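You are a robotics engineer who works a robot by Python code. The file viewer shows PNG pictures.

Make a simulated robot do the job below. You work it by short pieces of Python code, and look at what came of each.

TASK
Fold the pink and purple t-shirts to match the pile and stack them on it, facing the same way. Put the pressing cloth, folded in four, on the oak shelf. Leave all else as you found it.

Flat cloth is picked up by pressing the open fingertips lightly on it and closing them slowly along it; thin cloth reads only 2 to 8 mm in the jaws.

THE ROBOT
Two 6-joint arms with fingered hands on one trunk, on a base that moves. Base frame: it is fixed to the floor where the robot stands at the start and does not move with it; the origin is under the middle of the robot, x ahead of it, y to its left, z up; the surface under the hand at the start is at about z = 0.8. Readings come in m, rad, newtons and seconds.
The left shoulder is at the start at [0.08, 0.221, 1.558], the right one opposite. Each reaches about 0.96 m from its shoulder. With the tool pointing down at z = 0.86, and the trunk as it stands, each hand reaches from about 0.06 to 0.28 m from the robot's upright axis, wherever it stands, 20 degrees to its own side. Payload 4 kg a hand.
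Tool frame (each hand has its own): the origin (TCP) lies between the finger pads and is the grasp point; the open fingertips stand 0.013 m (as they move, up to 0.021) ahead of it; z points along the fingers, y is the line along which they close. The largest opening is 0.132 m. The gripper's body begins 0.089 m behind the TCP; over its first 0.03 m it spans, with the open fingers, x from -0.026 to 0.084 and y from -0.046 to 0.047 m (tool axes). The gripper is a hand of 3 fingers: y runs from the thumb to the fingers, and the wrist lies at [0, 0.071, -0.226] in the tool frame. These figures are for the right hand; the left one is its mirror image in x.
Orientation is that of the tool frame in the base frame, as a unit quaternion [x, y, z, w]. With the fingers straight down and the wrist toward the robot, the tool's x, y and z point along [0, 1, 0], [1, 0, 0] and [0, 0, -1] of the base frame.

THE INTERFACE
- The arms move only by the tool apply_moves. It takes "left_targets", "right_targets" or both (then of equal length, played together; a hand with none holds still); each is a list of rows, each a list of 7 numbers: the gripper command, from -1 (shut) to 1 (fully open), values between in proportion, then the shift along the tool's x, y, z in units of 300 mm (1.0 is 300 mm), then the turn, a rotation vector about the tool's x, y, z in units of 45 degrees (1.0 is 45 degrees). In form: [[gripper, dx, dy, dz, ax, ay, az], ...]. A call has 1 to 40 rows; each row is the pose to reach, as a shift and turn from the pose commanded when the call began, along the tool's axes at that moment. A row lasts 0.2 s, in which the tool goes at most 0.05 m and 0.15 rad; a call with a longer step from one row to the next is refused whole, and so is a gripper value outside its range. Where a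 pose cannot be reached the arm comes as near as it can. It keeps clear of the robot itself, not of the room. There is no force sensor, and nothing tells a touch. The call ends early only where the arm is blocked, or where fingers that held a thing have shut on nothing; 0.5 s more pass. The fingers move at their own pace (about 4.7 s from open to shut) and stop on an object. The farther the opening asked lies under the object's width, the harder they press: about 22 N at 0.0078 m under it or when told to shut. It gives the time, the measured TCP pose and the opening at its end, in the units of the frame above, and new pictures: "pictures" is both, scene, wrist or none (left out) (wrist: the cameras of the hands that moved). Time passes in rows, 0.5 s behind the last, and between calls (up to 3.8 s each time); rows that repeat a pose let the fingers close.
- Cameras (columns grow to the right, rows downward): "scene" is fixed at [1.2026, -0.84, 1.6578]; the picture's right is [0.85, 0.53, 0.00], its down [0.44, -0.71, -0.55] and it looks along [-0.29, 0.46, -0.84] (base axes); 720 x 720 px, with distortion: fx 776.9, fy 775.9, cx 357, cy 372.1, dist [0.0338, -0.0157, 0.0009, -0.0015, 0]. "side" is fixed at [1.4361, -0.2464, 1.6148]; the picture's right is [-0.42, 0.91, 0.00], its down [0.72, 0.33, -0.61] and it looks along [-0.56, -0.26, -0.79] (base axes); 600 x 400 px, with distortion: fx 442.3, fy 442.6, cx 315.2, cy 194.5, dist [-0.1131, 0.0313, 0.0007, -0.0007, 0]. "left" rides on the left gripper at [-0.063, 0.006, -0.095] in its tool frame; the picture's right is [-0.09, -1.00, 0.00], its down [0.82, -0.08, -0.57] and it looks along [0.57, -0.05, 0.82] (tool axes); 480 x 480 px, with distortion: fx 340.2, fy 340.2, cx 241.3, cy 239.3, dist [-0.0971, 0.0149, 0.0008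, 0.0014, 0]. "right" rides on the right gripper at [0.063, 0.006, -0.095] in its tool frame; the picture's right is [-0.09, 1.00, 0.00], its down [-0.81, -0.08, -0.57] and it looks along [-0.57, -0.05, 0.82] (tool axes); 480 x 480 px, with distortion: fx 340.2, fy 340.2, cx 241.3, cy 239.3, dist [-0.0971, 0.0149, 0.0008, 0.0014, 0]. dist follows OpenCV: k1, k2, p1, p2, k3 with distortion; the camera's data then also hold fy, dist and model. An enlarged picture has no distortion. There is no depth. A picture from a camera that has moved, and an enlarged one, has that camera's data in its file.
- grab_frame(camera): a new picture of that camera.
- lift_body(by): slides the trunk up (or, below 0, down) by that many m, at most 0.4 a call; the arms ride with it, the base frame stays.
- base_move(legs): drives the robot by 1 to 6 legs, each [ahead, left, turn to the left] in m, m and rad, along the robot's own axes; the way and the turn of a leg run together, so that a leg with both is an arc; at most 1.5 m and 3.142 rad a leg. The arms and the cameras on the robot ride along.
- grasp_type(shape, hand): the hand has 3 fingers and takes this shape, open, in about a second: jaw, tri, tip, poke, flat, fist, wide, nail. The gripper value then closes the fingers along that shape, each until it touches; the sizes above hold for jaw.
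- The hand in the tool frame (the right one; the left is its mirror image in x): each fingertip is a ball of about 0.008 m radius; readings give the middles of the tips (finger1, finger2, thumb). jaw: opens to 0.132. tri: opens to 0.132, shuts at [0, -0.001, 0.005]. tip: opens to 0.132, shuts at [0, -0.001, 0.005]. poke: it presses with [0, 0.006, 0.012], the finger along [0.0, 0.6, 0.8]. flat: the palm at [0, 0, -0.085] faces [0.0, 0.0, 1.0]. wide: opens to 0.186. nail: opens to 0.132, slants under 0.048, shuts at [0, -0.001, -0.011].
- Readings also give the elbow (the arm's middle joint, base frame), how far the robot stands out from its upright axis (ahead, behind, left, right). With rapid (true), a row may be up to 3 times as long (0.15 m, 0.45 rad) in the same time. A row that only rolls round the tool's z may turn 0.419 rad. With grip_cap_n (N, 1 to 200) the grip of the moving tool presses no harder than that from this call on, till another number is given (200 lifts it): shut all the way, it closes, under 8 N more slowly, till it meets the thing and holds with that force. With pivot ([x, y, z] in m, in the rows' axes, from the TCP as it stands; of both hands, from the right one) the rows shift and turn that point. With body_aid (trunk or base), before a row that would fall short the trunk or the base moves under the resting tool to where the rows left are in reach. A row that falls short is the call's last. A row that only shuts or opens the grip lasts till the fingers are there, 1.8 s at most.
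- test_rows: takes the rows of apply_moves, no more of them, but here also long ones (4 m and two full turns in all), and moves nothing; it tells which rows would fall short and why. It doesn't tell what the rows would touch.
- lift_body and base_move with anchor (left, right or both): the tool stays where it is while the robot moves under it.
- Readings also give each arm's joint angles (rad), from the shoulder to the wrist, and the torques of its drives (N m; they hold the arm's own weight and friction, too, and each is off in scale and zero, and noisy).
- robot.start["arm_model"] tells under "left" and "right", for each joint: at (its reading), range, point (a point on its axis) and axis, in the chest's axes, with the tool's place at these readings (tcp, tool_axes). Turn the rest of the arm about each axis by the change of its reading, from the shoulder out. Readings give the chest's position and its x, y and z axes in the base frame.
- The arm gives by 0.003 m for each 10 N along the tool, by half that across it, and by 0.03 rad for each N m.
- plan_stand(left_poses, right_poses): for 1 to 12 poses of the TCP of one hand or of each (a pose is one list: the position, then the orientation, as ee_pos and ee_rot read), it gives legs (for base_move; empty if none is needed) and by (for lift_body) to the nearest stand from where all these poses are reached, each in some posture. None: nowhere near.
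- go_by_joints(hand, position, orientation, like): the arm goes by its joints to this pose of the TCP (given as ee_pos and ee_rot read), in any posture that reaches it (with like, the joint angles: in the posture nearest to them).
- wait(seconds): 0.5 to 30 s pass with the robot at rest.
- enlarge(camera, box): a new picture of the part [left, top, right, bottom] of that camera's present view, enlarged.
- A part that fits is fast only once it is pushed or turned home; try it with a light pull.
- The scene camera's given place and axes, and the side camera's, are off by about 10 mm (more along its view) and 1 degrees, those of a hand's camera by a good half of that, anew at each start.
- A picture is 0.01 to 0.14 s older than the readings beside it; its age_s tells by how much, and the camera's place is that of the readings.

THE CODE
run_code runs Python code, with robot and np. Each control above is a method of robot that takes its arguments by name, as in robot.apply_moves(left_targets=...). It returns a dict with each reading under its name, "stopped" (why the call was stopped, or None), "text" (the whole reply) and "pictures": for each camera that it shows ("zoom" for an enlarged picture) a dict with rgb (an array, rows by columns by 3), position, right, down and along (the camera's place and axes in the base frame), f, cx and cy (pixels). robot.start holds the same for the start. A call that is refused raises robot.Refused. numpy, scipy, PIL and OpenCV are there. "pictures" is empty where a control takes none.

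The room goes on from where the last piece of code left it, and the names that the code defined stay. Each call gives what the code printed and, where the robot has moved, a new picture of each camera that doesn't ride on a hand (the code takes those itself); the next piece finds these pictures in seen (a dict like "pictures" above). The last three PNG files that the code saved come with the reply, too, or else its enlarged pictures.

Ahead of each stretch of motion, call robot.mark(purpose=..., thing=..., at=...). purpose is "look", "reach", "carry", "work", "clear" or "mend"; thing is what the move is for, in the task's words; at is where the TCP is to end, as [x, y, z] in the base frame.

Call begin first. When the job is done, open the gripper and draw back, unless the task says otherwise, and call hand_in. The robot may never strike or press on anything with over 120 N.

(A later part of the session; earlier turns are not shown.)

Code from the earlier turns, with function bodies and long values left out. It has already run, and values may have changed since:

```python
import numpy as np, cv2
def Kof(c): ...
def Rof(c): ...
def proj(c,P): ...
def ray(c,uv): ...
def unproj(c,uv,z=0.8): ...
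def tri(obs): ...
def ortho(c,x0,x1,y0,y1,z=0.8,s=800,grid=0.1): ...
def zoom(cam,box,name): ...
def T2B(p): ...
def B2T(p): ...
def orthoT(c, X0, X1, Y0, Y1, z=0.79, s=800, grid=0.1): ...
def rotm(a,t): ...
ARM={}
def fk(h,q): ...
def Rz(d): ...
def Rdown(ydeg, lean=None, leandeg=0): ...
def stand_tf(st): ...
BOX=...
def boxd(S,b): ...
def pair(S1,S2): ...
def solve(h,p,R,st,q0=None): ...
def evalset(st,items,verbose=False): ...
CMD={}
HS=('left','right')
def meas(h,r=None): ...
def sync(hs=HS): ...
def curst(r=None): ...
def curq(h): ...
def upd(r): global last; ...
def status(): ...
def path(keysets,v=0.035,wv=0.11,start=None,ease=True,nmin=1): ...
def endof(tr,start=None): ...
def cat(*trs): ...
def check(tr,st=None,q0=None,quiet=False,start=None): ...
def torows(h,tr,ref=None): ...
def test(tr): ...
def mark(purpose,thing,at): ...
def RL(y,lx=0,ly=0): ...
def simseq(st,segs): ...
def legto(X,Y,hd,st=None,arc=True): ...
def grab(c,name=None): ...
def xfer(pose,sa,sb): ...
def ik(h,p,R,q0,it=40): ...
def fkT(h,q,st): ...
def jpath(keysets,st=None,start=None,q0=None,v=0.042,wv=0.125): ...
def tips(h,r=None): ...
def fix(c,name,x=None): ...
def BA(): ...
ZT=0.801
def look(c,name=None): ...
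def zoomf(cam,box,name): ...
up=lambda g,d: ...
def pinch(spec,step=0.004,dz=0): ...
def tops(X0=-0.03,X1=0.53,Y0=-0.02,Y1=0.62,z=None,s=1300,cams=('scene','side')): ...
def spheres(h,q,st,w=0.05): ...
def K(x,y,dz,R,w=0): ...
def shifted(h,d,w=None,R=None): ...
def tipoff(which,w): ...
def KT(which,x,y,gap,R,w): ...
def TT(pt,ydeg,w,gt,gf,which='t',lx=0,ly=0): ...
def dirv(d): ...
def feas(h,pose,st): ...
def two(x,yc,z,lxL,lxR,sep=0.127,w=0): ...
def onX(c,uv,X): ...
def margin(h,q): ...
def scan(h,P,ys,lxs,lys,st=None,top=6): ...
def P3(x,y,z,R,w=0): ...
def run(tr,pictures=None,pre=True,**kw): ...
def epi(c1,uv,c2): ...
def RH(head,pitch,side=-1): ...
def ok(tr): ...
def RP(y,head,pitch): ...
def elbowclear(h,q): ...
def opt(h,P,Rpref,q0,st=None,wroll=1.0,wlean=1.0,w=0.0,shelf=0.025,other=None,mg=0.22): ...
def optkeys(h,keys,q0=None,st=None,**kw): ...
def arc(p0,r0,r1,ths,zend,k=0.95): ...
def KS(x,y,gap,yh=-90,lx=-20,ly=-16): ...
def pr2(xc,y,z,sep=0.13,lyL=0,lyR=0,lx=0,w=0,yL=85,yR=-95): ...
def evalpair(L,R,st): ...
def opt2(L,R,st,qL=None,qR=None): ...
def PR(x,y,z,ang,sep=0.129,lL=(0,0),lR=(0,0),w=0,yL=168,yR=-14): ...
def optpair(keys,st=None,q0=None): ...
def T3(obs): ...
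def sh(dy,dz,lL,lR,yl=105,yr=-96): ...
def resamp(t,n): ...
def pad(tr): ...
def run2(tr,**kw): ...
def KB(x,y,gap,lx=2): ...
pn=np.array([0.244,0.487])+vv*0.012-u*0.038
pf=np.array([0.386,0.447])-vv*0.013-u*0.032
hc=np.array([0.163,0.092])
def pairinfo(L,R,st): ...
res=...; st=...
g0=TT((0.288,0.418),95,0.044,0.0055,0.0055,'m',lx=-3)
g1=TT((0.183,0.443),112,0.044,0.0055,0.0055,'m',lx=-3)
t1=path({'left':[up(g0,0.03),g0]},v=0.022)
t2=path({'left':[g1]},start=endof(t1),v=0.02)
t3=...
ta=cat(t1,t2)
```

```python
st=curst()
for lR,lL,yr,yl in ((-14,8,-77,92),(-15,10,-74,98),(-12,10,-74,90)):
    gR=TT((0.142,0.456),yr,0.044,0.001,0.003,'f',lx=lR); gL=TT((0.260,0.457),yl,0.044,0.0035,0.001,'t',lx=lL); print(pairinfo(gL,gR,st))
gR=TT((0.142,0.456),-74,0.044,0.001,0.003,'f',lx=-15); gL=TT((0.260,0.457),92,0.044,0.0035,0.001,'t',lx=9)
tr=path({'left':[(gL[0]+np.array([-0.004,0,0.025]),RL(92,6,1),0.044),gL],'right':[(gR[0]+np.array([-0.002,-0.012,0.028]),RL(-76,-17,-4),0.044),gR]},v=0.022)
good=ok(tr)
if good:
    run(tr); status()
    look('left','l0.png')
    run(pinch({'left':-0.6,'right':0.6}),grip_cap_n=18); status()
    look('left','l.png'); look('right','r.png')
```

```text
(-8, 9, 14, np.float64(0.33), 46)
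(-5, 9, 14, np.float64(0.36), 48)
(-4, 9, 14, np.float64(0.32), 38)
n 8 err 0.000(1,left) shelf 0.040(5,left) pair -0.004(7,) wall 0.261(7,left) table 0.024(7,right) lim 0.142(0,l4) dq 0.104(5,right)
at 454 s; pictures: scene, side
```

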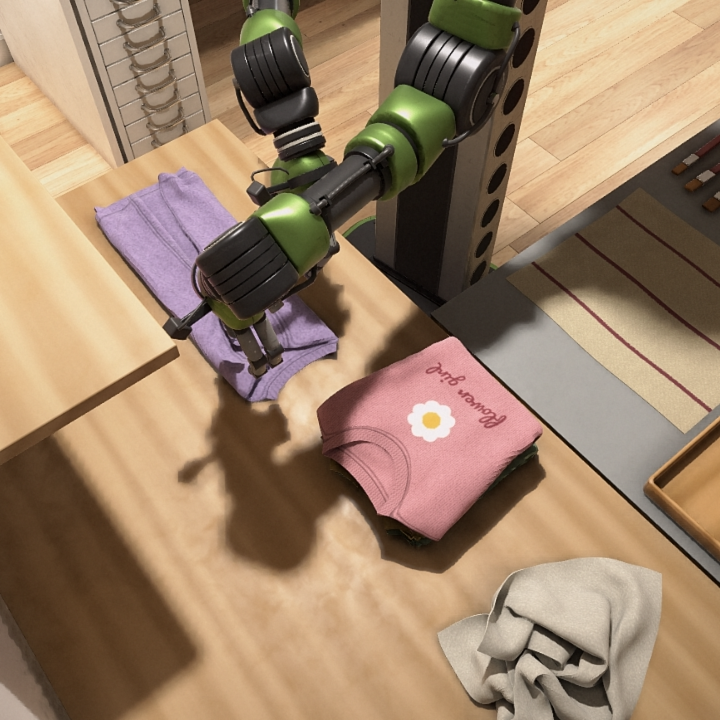

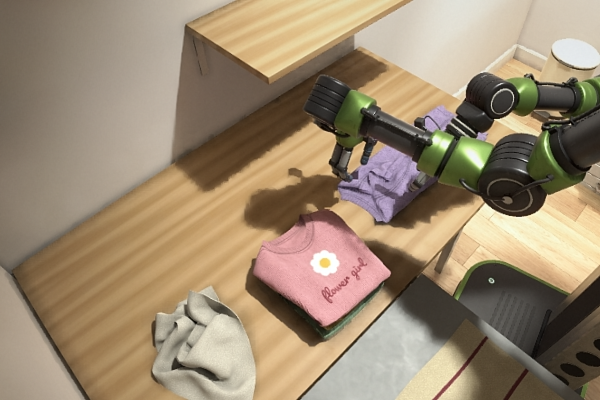

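```python
for cz in (1.442,1.47,1.49):
    st=(*curst()[:3],cz); out=[]
    for lR,lL,yr,yl,gt in ((-15,9,-74,92,0.001),(-18,9,-70,88,0.002),(-18,12,-66,88,0.002)):
        gR=TT((0.143,0.454),yr,0.044,gt,0.0025,'f',lx=lR); gL=TT((0.260,0.458),yl,0.044,0.0035,0.0005,'t',lx=lL); out.append(pairinfo(gL,gR,st))
    print(cz,out)
```

```text
1.442 [(1, 9, 14, np.float64(0.33), 43), (12, 9, 14, np.float64(0.3), 38), (20, 9, 14, np.float64(0.31), 32)]
1.47 [(18, 9, 14, np.float64(0.42), 43), (31, 9, 14, np.float64(0.41), 38), (45, 9, 14, np.float64(0.43), 32)]
1.49 [(37, 9, 14, np.float64(0.46), 43), (53, 16, 17, np.float64(0.34), 38), None]
at 454 s; pictures: none, as the robot has not moved
```

```python
wL_,wR_=CMD['left'][2],CMD['right'][2]
r=upd(robot.lift_body(by=0.028)); sync(); CMD['left']=(*CMD['left'][:2],0.044); CMD['right']=(*CMD['right'][:2],0.044)
gR=TT((0.142,0.455),-76,0.044,0.001,0.0025,'f',lx=-14); gL=TT((0.260,0.458),92,0.044,0.0035,0.0008,'t',lx=7)
tr=path({'left':[(gL[0]+np.array([-0.004,0,0.03]),RL(92,5,1),0.044),gL],'right':[(gR[0]+np.array([-0.002,-0.016,0.03]),RL(-77,-17,-5),0.044),gR]},v=0.025)
if ok(tr):
    run(tr); status()
    look('left','l0.png')
    run(pinch({'left':-0.6,'right':0.6}),grip_cap_n=18); status()
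    look('left','l.png'); look('right','r.png')
```

```text
n 8 err 0.000(0,right) shelf 0.041(3,left) pair 0.011(7,) wall 0.265(7,left) table 0.024(7,right) lim 0.147(0,l4) dq 0.130(5,right)
left pos [0.259  0.4883 0.8175] err [-0.4  0.3  1.2] rot err 0.2 w 0.0437 q [ 0.05  0.53  0.79  0.66 -1.6   1.32]
right pos [0.1331 0.4845 0.8186] err [-0.4  0.3  2.1] rot err 0.3 w 0.0422 q [-0.84  0.34  1.09  0.36 -0.87  2.12]
stand [-0.275  0.193 11.623  1.471] t 457.6
left pos [0.2595 0.4766 0.8169] err [-0.3  0.6  0.6] rot err 0.3 w 0.0082 q [ 0.02  0.52  0.81  0.66 -1.59  1.35]
right pos [0.1357 0.4735 0.8174] err [-0.7  1.   0.9] rot err 0.3 w 0.0092 q [-0.83  0.31  1.13  0.36 -0.88  2.11]
stand [-0.275  0.193 11.623  1.471] t 460.3
at 460 s; pictures: scene, side, l0.png, l.png, r.png
```

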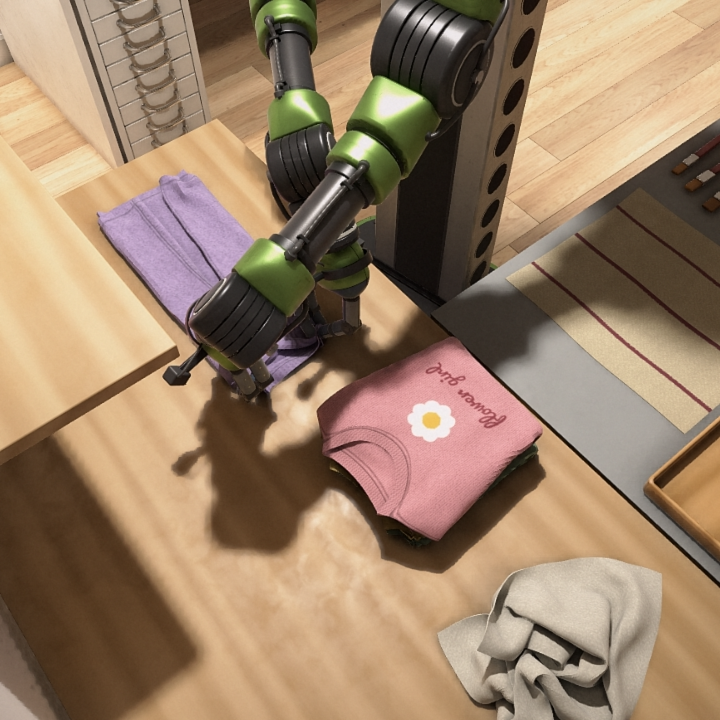

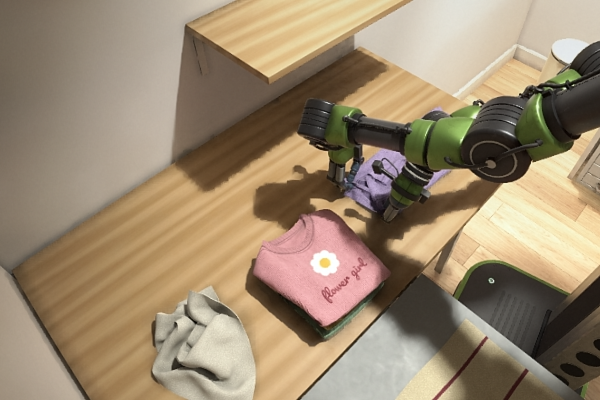

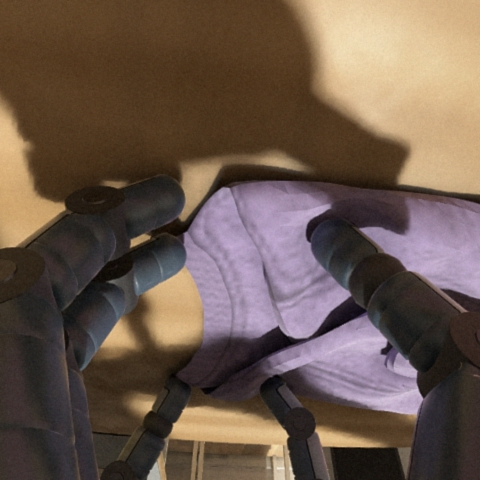

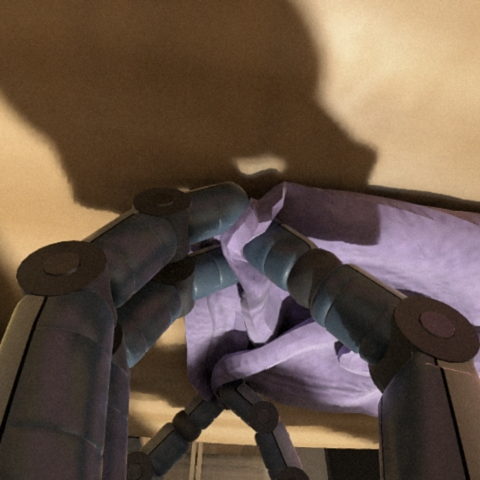

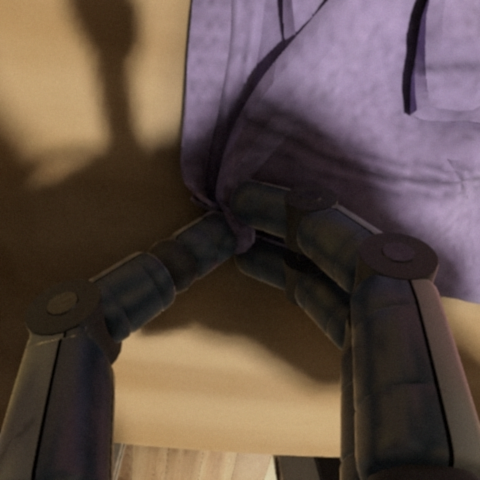

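```python
def SP(xc,y,z,sep,lL,lR,yl=90,yr=-85,w=0): return (P3(xc+sep/2,y,z,RL(yl,*lL),w),P3(xc-sep/2,y,z,RL(yr,*lR),w))
ks=optpair([SP(0.197,0.455,0.875,0.127,(3,4),(-18,-4),91,-78),SP(0.194,0.385,0.945,0.13,(-4,6),(-22,-6),90,-80),SP(0.191,0.30,0.982,0.132,(-8,4),(-22,-8)),
            SP(0.188,0.225,0.92,0.132,(-2,-6),(-16,-14)),SP(0.185,0.165,0.863,0.132,(2,-16),(-12,-20)),SP(0.184,0.124,0.834,0.132,(4,-24),(-10,-25))])
tr=path(ks,v=0.03)
if ok(tr):
    mark('work','purple t-shirt, fold in half',(0.118,0.124,0.834)); run(tr); status()
    look('left','l.png'); look('right','r.png'); tops(0.02,0.36,0.0,0.40,ZT+0.02,1800,cams=('scene',))
```

```text
dev ['0/2', '0/2', '0/0', '0/0', '0/0', '2/1'] [-0.78  0.86  0.25  0.33 -1.    2.  ] [ 0.32 -0.35  1.73  1.14 -1.53  1.13]
n 19 err 0.000(15,left) shelf 0.031(8,left) pair 0.013(0,) wall 0.265(0,left) table 0.024(18,right) lim 0.224(18,l2) dq 0.267(17,left)
left pos [0.2499 0.1226 0.8327] err [-0.1 -1.4 -1.3] rot err 0.0 w 0.0071 q [-0.77  0.86  0.25  0.32 -1.    2.  ]
right pos [0.1175 0.1241 0.8352] err [-0.5  0.1  1.2] rot err 0.2 w 0.004 q [ 0.31 -0.35  1.74  1.13 -1.52  1.13]
stand [-0.275  0.193 11.623  1.471] t 465.5
at 466 s; pictures: scene, side, l.png, r.png, a.png
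```

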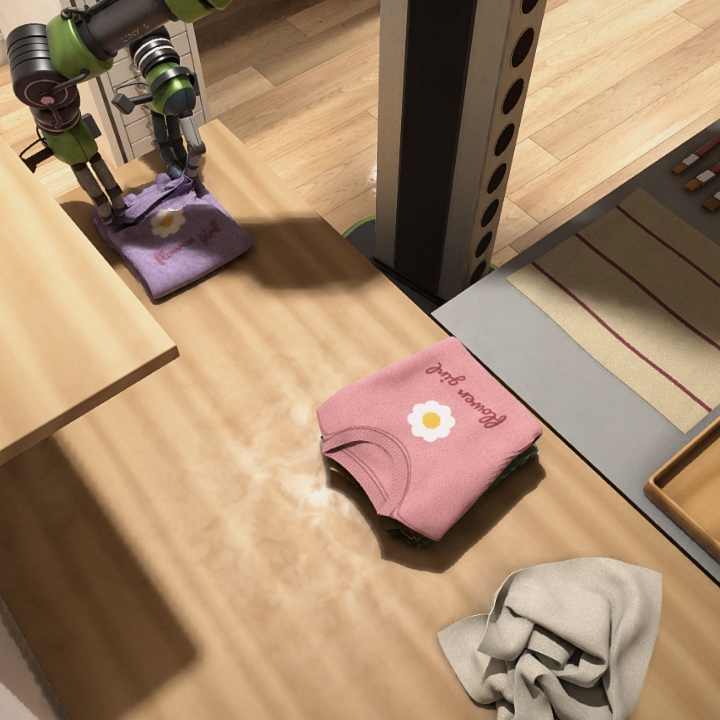

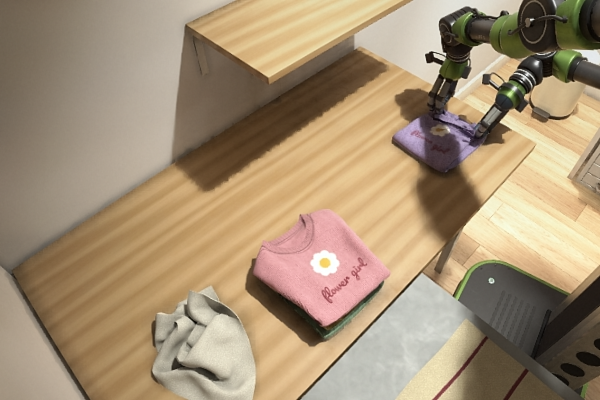

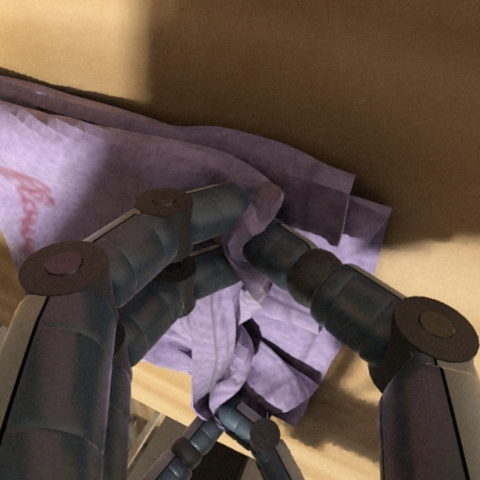

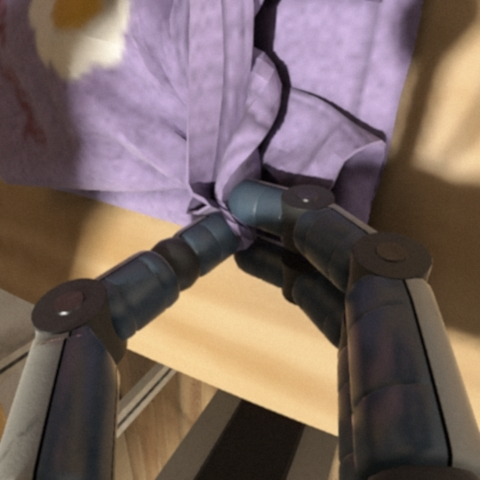

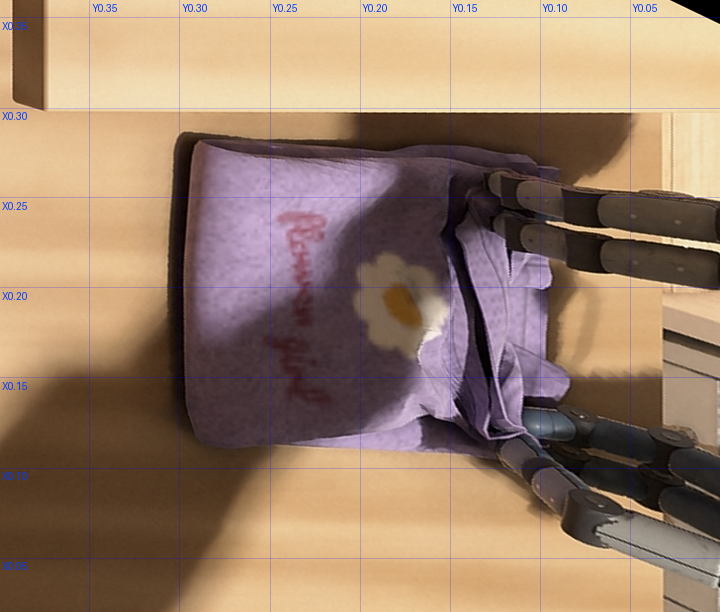

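```python
k1=optpair([SP(0.184,0.112,0.833,0.132,(4,-20),(-10,-27))])
t1=path(k1,v=0.01,ease=False); e=endof(t1); q,_=check(t1,quiet=True)
t2=path({h:[(e[h][0]+np.array([0,-0.011,0.002]),e[h][1],0.026)] for h in HS},start=e,nmin=6,ease=False)
ks=optpair([SP(0.184,0.07,0.836,0.132,(3,-6),(-10,-18),w=0.026),SP(0.184,0.05,0.85,0.134,(2,0),(-10,-12),w=0.03),SP(0.184,0.07,0.90,0.14,(0,4),(-12,-6),w=0.04)],q0=q)
t3=path(ks,start=endof(t2),v=0.02)
if ok(cat(t1,t2,t3)):
    run(t1); mark('clear','purple t-shirt',tuple(ks['right'][-1][0])); run(cat(t2,t3)); status()
    look('left','l.png'); tops(0.02,0.36,0.0,0.40,ZT+0.02,1800)
```

```text
dev ['1/0'] [-0.77  0.85  0.25  0.4  -0.98  1.96] [ 0.4  -0.32  1.69  1.15 -1.61  1.1 ]
dev ['0/0', '0/0', '0/0'] [-0.7   0.54  0.99  0.71 -1.21  1.92] [ 0.28 -0.41  2.09  0.81 -1.61  1.39]
n 16 err 0.003(7,left) shelf 0.054(9,left) pair 0.023(7,) wall 0.281(10,left) table 0.021(7,right) lim 0.177(8,l2) dq 0.169(12,left)
left hand would fall short: row 7, 8 (row 7: the arm is stretched; short by 0.003 m and 0.0 rad; another posture of the arm reaches the last pose; with body_aid the robot looks for a place from which the rows are in reach)
right hand would fall short: row 15, 16 (row 15: the arm would meet the robot's body; short by 0.008 m and 0.017 rad; another posture of the arm reaches the last pose; with body
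at 466 s; pictures: scene, side
```

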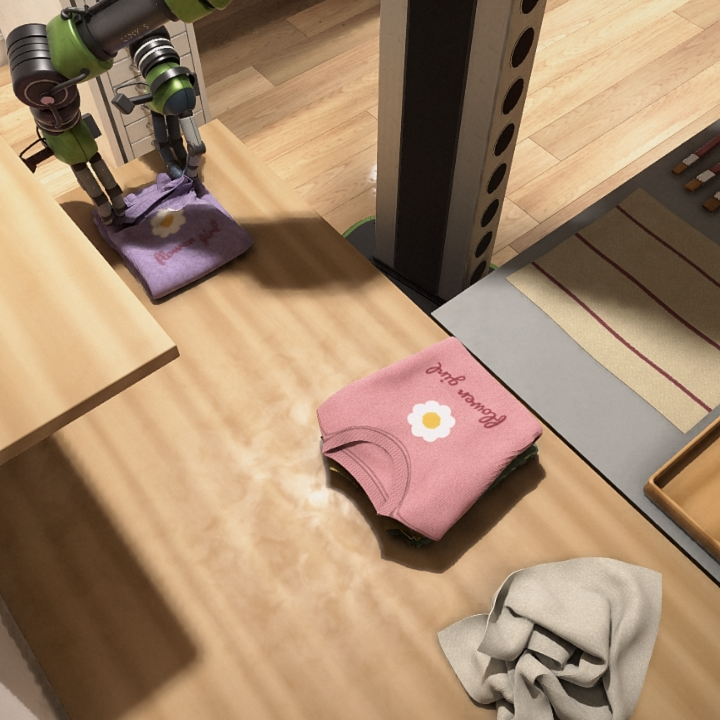

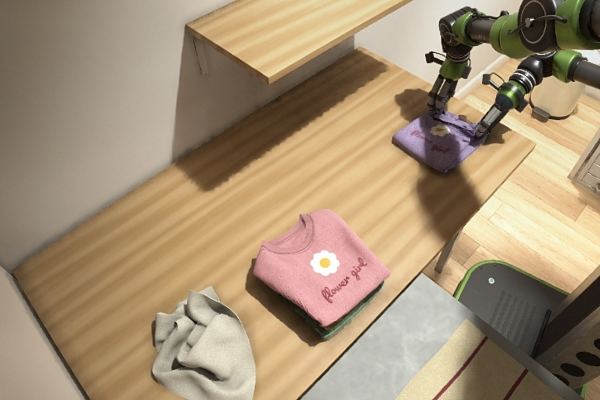

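```python
k1=optpair([SP(0.184,0.112,0.833,0.132,(3,-17),(-10,-27))])
t1=path(k1,v=0.01,ease=False); e=endof(t1)
t2=path({'left':[(e['left'][0]+np.array([0,-0.011,0.002]),RL(90,2,-12),0.026)],'right':[(e['right'][0]+np.array([0,-0.011,0.002]),e['right'][1],0.026)]},start=e,nmin=6,ease=False)
ks=[SP(0.184,0.07,0.836,0.132,(2,-3),(-9,-20),w=0.026),SP(0.185,0.052,0.85,0.134,(2,2),(-8,-16),w=0.03),SP(0.187,0.085,0.89,0.134,(3,4),(-6,-14),w=0.04)]
t3=path({'left':[k[0] for k in ks],'right':[k[1] for k in ks]},start=endof(t2),v=0.02)
if ok(cat(t1,t2,t3)):
    run(t1); mark('clear','purple t-shirt',tuple(ks[-1][1][0])); run(cat(t2,t3)); status()
    look('left','l.png'); tops(0.02,0.36,0.0,0.40,ZT+0.02,1800)
```

```text
dev ['0/0'] [-0.76  0.79  0.38  0.43 -1.04  1.95] [ 0.39 -0.32  1.69  1.15 -1.62  1.11]
n 16 err 0.000(0,left) shelf 0.044(15,left) pair 0.025(0,) wall 0.277(15,left) table 0.021(7,right) lim 0.263(12,r4) dq 0.110(13,left)
left pos [0.2541 0.0842 0.8888] err [ 0.1 -0.8 -1.2] rot err 0.3 w 0.037 q [-0.67  0.56  0.93  0.74 -1.23  1.9 ]
right pos [0.1191 0.0852 0.8904] err [-0.9  0.2  0.4] rot err 0.2 w 0.038 q [ 0.32 -0.33  1.98  0.94 -1.69  1.42]
stand [-0.275  0.193 11.623  1.471] t 470.7
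at 471 s; pictures: scene, side, l.png, a.png, b.png
```

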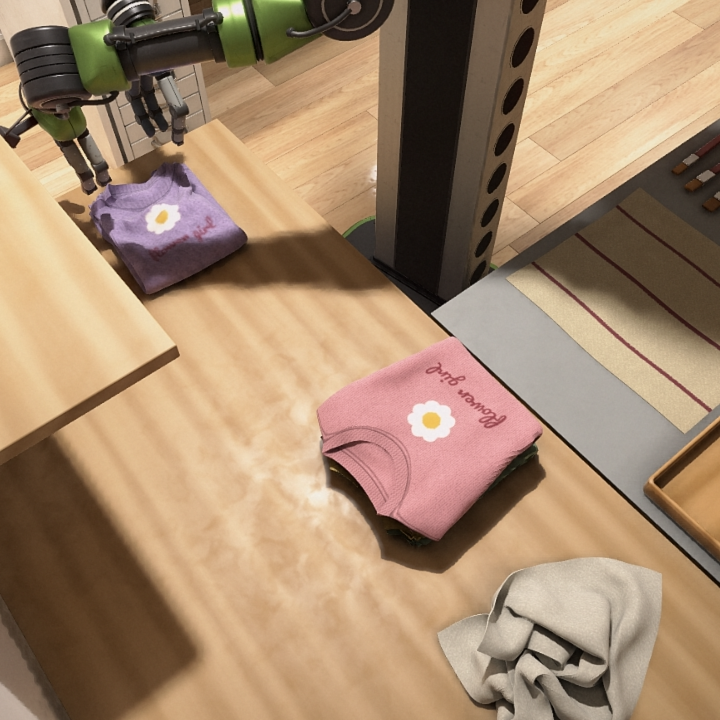

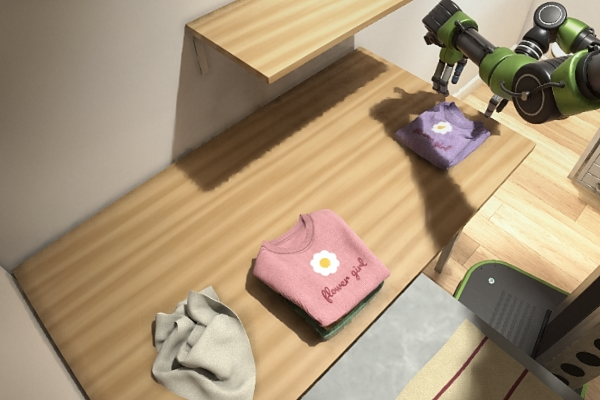

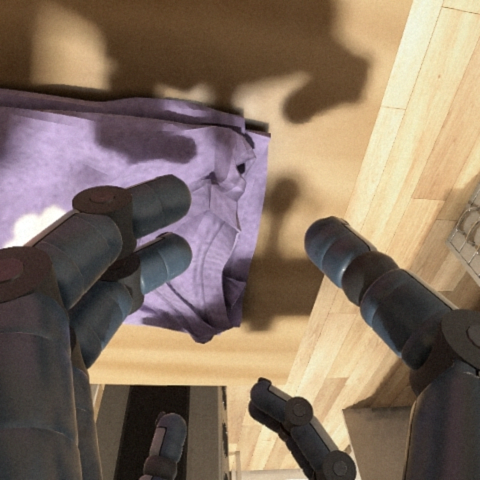

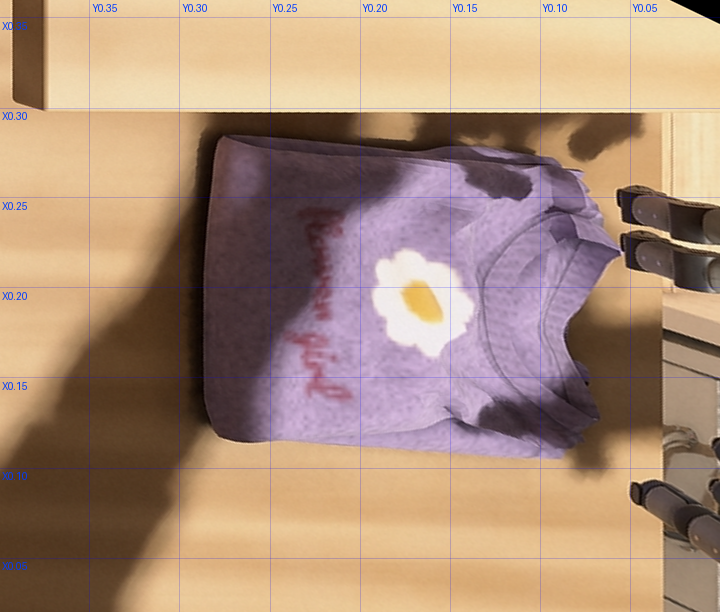

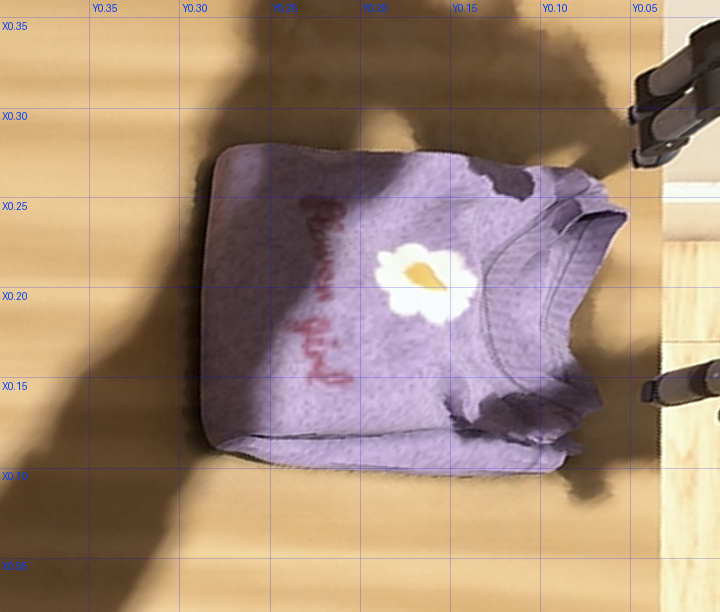

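```python
def tst(keys,st):
    qL=qR=None; out=[]
    for L,R in keys:
        a,b,qL,qR,dL,dR,m=opt2(L,R,st,qL,qR)
        out.append('%d/%d%s e%d'%(dL,dR,'!' if m else '',1000*elbowclear('right',qR)))
    print(np.round(st,3),out)
hang=[PR(0.19,0.25,1.28,-75,0.175,lL=(-50,15),lR=(-45,-25)),PR(0.19,0.06,1.25,-90,0.175,lL=(-45,30),lR=(-45,-20)),PR(0.19,0.18,1.12,-90,0.175,lL=(-30,15),lR=(-30,-15)),PR(0.19,0.33,0.97,-90,0.175,lL=(-10,10),lR=(-15,-8)),PR(0.19,0.47,0.835,-90,0.175,lL=(0,20),lR=(-12,5))]
for st in [(-0.275,0.193,11.6,1.585),(-0.36,0.19,5,1.585),(-0.275,0.193,0,1.585)]: tst(hang,st)
pile=[PR(0.215,0.692,0.868,0,0.175),PR(0.04,0.692,1.06,0,0.175,lL=(-20,5),lR=(-25,-15)),PR(0.22,0.692,1.30,0,0.175,lL=(-55,5),lR=(-50,-35))]
for st in [(-0.275,0.193,11.6,1.38),(-0.275,0.193,11.6,1.34),(-0.275,0.193,11.6,1.585),(-0.275,0.193,25,1.45)]: tst(pile,st)
st=curst()
for x in (0.194,0.47):
    g=TT((x,0.185),-90,0.04,0.01,0.01,'m',lx=-36 if x>0.3 else -10); q,e=solve('right',g[0],g[1],st); print(x,feas('right',g,st),boxd(spheres('right',q,st,0.04),BOX['shelf']).round(3))
```

```text
[-0.275  0.193 11.6    1.585] ['0/34 e153', '0/46 e29', '0/5 e121', '0/0 e122', '23/3 e118']
[-0.36   0.19   5.     1.585] ['0/15 e98', '0/12 e52', '0/0 e108', '0/0 e104', '43/55! e158']
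[-0.275  0.193  0.     1.585] ['0/28 e126', '0/31 e29', '0/0 e152', '0/0 e106', '14/17 e143']
[-0.275  0.193 11.6    1.38 ] ['0/19 e255', '3/41 e175', '0/52 e216']
[-0.275  0.193 11.6    1.34 ] ['0/14 e264', '6/46 e172', '0/51 e213']
[-0.275  0.193 11.6    1.585] ['2/53! e184', '56/0 e108', '0/0 e156']
[-0.275  0.193 25.     1.45 ] ['0/14 e283', '0/47 e232', '0/71 e269']
0.194 0.82/4 0.163
0.47 0.82/2 0.04
at 471 s; pictures: none, as the robot has not moved
```

```python
import inspect
look('scene','a.png'); look('side','b.png'); status()
```

```text
left pos [0.2541 0.0842 0.8888] err [ 0.1 -0.8 -1.2] rot err 0.3 w 0.037 q [-0.67  0.56  0.93  0.74 -1.23  1.9 ]
right pos [0.1191 0.0852 0.8904] err [-0.9  0.2  0.4] rot err 0.2 w 0.038 q [ 0.32 -0.33  1.98  0.94 -1.69  1.42]
stand [-0.275  0.193 11.623  1.471] t 470.7
at 471 s; pictures: a.png, b.png
```

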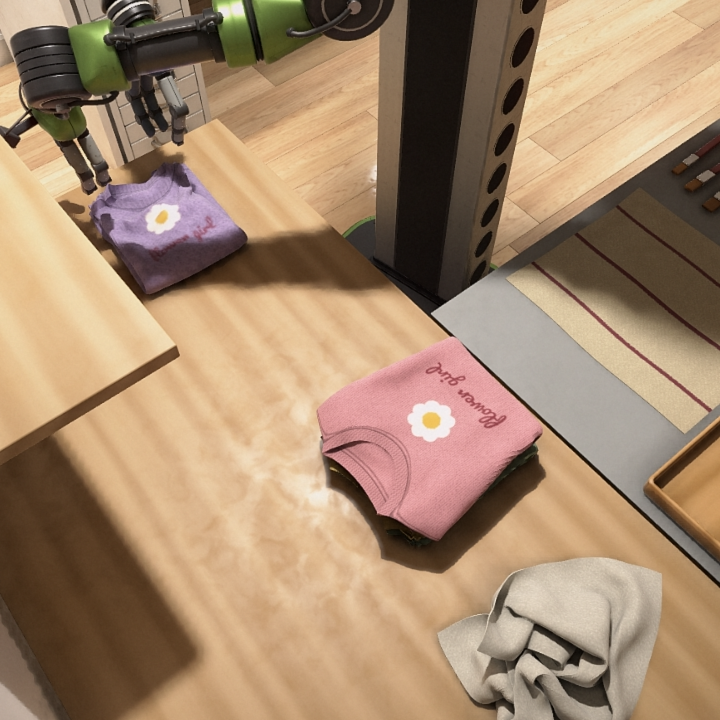

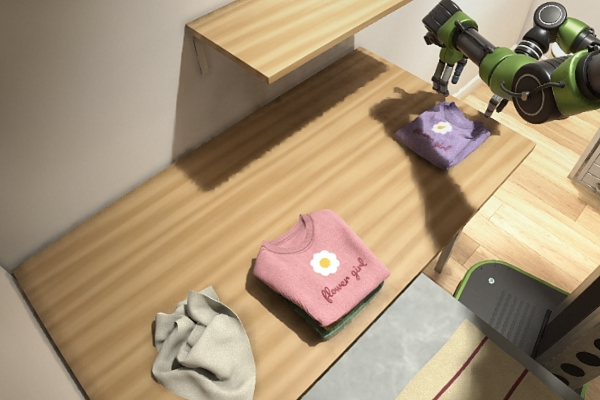

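```python
p=zoomf('scene',[290,310,570,590],'a.png'); q=zoomf('side',[230,190,410,350],'b.png')
a=orthoT(p,-0.02,0.32,0.53,0.87,z=0.855,s=1800,grid=0.05); b=orthoT(q,-0.02,0.32,0.53,0.87,z=0.855,s=1800,grid=0.05)
from PIL import Image
im=Image.new('RGB',(a.size[0]*2,a.size[1])); im.paste(a,(0,0)); im.paste(b,(a.size[0],0)); im.save('c.png')
```

```text
at 471 s; pictures: a.png, b.png, c.png
```

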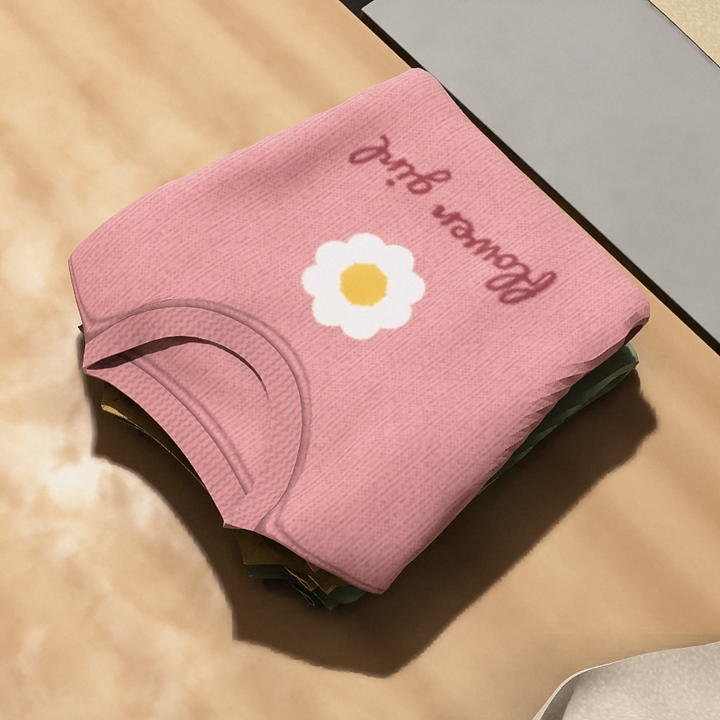

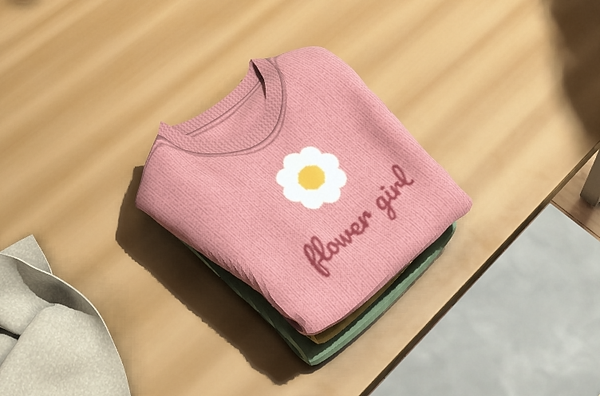

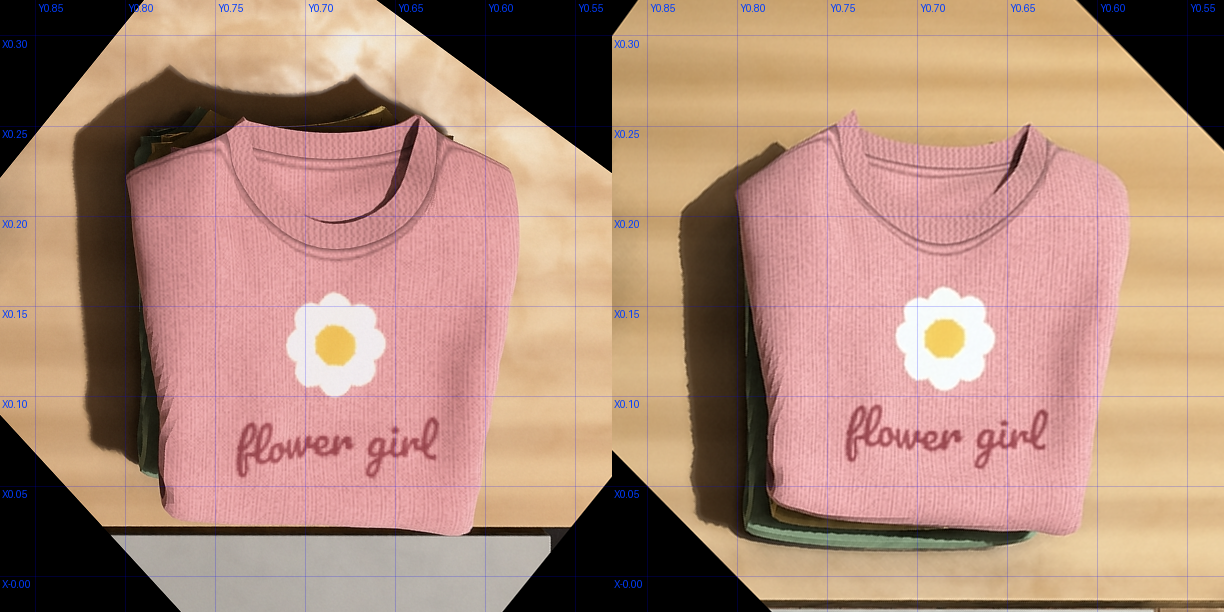

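```python
import linecache
ks=[k for k in linecache.cache if not k.endswith('.py') or 'site-packages' not in k]
print(len(ks),ks[:3],ks[-5:]); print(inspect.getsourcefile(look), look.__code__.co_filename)
```

```text
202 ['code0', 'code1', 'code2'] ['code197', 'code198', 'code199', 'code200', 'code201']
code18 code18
at 471 s; pictures: none, as the robot has not moved
```

```python
import re
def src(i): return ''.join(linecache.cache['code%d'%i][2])
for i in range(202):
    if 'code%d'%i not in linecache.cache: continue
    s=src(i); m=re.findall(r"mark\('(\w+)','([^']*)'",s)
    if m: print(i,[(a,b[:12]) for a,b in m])
```

```text
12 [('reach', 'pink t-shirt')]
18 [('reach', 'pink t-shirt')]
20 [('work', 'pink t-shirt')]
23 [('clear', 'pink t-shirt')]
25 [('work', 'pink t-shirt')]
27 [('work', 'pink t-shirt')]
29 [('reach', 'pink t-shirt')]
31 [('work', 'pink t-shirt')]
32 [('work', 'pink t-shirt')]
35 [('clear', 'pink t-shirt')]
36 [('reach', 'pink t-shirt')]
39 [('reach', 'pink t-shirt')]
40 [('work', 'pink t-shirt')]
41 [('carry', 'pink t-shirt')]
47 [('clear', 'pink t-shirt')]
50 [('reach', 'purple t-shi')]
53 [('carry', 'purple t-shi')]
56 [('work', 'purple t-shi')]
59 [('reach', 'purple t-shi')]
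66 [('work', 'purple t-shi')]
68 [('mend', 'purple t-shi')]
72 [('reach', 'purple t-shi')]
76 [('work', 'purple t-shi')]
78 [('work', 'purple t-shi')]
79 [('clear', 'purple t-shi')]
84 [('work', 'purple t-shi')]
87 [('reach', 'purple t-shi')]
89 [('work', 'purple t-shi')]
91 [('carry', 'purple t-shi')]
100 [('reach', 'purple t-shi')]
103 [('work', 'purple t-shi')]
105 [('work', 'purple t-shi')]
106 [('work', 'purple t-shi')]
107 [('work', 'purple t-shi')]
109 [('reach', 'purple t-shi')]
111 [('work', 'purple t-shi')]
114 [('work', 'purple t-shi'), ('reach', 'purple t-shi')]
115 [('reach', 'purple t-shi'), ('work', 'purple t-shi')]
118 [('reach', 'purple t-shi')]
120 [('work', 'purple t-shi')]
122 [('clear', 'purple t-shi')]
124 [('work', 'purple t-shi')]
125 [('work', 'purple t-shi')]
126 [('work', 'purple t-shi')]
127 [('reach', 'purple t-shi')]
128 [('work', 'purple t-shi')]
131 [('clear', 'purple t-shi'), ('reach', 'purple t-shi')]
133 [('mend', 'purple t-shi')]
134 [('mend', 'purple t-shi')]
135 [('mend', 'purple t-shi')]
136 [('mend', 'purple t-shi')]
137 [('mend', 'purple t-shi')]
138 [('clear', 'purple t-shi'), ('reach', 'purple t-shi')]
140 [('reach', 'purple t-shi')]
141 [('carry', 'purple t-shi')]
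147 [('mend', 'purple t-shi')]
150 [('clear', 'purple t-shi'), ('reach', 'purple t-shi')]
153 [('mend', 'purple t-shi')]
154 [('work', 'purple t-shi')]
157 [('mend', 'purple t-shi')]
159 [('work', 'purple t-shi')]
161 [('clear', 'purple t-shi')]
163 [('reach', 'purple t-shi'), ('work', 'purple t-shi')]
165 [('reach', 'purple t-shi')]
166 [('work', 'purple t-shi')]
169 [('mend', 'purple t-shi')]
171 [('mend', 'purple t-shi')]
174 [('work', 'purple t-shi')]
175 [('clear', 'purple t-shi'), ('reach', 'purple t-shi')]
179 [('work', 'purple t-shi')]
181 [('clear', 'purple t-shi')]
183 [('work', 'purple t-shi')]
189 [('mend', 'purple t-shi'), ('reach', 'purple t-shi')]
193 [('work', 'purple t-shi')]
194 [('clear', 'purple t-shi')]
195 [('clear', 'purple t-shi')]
at 471 s; pictures: none, as the robot has not moved
```

```python
st=curst()
for w in (0.05,0.07):
  for yd in (-90,-75):
    out=[]
    for x,lx in ((0.215,-10),(0.30,-20),(0.39,-30),(0.48,-38),(0.48,-45)):
        g=TT((x,0.19),yd,w,0.009,0.009,'m',lx=lx); q,e=solve('right',g[0],g[1],st); out.append((feas('right',g,st),int(1000*boxd(spheres('right',q,st,w),BOX['shelf'])),int(1000*elbowclear('right',q))))
    print(w,yd,out)
# pinch poses on the pile
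for cz in (1.40,1.37,1.34):
    st=(*curst()[:3],cz)
    for yL,yR in ((168,-14),(160,-20),(150,-30),(135,-45),(90,-90)):
        L=P3(0.215,0.772,0.856,RL(yL,0,0),0.035); R=P3(0.215,0.61,0.856,RL(yR,0,0),0.035)
        print(cz,yL,yR,evalpair(L,R,st))
tops(0.05,0.35,0.02,0.34,ZT+0.025,2000,cams=('scene',))
```

```text
0.05 -90 [('0.82/4', 143, 111), ('0.96/4', 102, 133), ('1.14/4', 64, 172), ('0.75/2', 44, 240), ('0.78/2', 67, 225)]
0.05 -75 [('0.64/4', 125, 117), ('0.77/4', 84, 143), ('0.94/4', 49, 187), ('0.68/2', 29, 261), ('0.73/2', 53, 245)]
0.07 -90 [('0.82/4', 143, 110), ('0.96/4', 102, 132), ('1.14/4', 65, 172), ('0.75/2', 45, 240), ('0.78/2', 69, 225)]
0.07 -75 [('0.64/4', 125, 117), ('0.77/4', 84, 144), ('0.93/4', 49, 189), ('0.66/2', 29, 263), ('0.71/2', 53, 247)]
1.4 168 -14 Xr
1.4 160 -20 Xr
1.4 150 -30 Xr
1.4 135 -45 Xr
1.4 90 -90 Xr
1.37 168 -14 Xr
1.37 160 -20 Xr
1.37 150 -30 Xr
1.37 135 -45 Xr
1.37 90 -90 Xl
1.34 168 -14 Xr
1.34 160 -20 Xr
1.34 150 -30 Xr
1.34 135 -45 Xr
1.34 90 -90 Xl
at 471 s; pictures: a.png
```

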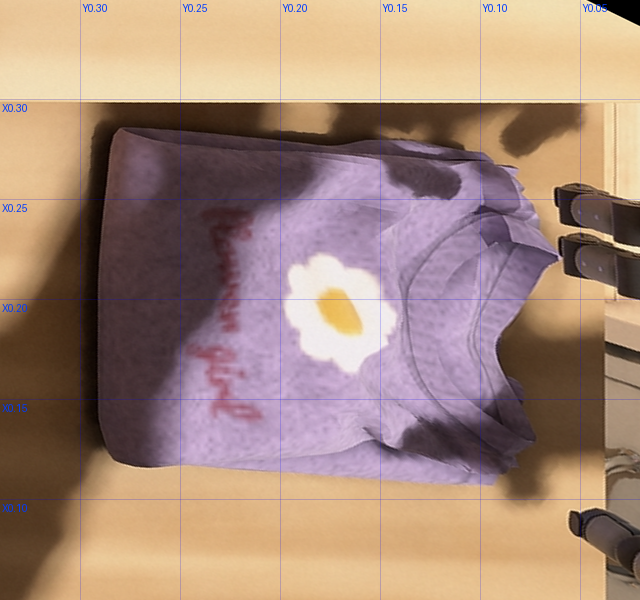

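```python
for hd in (25,35):
  for cz in (1.47,1.43,1.39):
    st=(-0.275,0.197,hd,cz); out=[]
    for yL,yR in ((170,-10),(180,0),(90,-90),(125,-35)):
        L=P3(0.215,0.772,0.856,RL(yL,0,0),0.035); R=P3(0.215,0.61,0.856,RL(yR,0,0),0.035)
        out.append(evalpair(L,R,st))
    print(hd,cz,out)
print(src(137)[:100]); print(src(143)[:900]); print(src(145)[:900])
```

```text
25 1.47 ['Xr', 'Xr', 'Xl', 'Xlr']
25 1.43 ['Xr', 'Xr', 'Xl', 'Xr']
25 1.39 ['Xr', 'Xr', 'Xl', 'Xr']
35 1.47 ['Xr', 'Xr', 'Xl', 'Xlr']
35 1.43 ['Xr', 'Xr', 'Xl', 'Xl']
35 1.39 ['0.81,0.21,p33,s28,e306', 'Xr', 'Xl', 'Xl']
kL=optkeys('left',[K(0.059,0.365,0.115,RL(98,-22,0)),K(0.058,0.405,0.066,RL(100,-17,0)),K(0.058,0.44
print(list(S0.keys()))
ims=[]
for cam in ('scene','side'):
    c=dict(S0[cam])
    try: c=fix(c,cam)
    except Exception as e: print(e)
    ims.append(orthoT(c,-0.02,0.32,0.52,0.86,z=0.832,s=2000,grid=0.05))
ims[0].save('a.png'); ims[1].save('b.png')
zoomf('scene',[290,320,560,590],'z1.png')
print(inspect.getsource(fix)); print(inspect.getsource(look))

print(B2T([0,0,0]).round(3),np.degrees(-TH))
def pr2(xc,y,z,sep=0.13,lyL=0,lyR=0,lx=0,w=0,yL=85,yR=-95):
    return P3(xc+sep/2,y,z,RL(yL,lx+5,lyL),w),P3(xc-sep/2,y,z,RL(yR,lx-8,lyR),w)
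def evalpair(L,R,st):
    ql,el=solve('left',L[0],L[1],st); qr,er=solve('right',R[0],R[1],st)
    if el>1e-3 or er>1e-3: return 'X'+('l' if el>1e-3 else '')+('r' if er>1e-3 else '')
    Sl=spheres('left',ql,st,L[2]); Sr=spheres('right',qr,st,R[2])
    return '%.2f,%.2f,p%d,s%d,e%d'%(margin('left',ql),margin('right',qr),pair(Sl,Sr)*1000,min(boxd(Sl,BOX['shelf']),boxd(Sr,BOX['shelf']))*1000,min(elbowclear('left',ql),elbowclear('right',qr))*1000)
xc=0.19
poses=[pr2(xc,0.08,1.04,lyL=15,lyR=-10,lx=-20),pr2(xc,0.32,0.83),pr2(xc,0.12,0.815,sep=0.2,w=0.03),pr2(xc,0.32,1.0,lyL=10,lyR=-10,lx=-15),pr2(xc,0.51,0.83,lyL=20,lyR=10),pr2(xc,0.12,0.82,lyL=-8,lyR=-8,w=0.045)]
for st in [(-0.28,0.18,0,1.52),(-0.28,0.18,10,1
at 471 s; pictures: none, as the robot has not moved
```

```python
def ori(R):
    y=np.degrees(np.arctan2(R[1,1],R[0,1])); z=-R[:,2]
    return (int(round(y)),int(round(np.degrees(np.arctan2(z[0],z[2])))),int(round(np.degrees(np.arctan2(z[1],z[2])))))
for hd,cz in ((11.6,1.37),(11.6,1.33),(25,1.37),(25,1.33),(35,1.37),(35,1.33),(45,1.40)):
    st=(-0.275,0.197,hd,cz); out=[]
    for yL,yR in ((172,-8),(90,-90),(270,-90)):
        L=P3(0.215,0.772,0.856,RL(yL,0,0),0.035); R=P3(0.215,0.61,0.856,RL(yR,0,0),0.035)
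        a,b,qL,qR,dL,dR,m=opt2(L,R,st); out.append((ori(a[1]),ori(b[1]),'!' if m else ''))
    print(hd,cz,out)
```

```text
11.6 1.37 [((172, 0, 0), (-15, -15, -15), ''), ((107, -13, -14), (-90, 0, 0), ''), ((-90, 0, 0), (-90, 1, -2), '')]
11.6 1.33 [((172, 0, 0), (-13, -11, -12), ''), ((117, 26, 4), (-90, 0, 0), ''), ((-90, 0, 0), (-90, 2, -2), '')]
25 1.37 [((172, 0, 0), (-10, -5, -6), ''), ((90, 0, 0), (-90, 0, 0), ''), ((-90, 0, 0), (-90, 0, 0), '')]
25 1.33 [((172, 0, 0), (-9, -3, -3), ''), ((100, 9, 1), (-90, 0, 0), ''), ((-90, 0, 0), (-90, 1, -1), '')]
35 1.37 [((172, 0, 0), (-8, 0, 0), ''), ((92, -6, -5), (-90, 0, 0), ''), ((-90, 0, 0), (-90, 0, 0), '')]
35 1.33 [((172, 0, 0), (-7, 3, 4), ''), ((91, -3, -3), (-90, 0, 0), ''), ((-90, 0, 0), (-90, 0, 0), '')]
45 1.4 [((172, 0, 0), (-11, -1, 0), ''), ((97, -15, -15), (-90, 0, 0), ''), ((-91, -3, -1), (-90, 0, 0), '')]
at 471 s; pictures: none, as the robot has not moved
```

```python
za=zoomf('scene',[360,480,480,570],'a.png'); zb=zoomf('scene',[300,390,410,530],'b.png')
for n in ('a.png','b.png'):
    im=np.array(Image.open(n)).astype(float)/255; Image.fromarray((im**0.5*255).astype(np.uint8)).save(n)
print(ARM['left']['rng'].round(2).tolist(),ARM['right']['rng'].round(2).tolist())
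```

```text
[[-1.87, 1.87], [-1.15, 2.16], [0.03, 2.57], [-2.86, 2.86], [-2.01, 2.01], [-3.0, 3.0]] [[-1.87, 1.87], [-1.15, 2.16], [0.03, 2.57], [-2.86, 2.86], [-2.01, 2.01], [-3.0, 3.0]]
at 471 s; pictures: a.png, b.png
```

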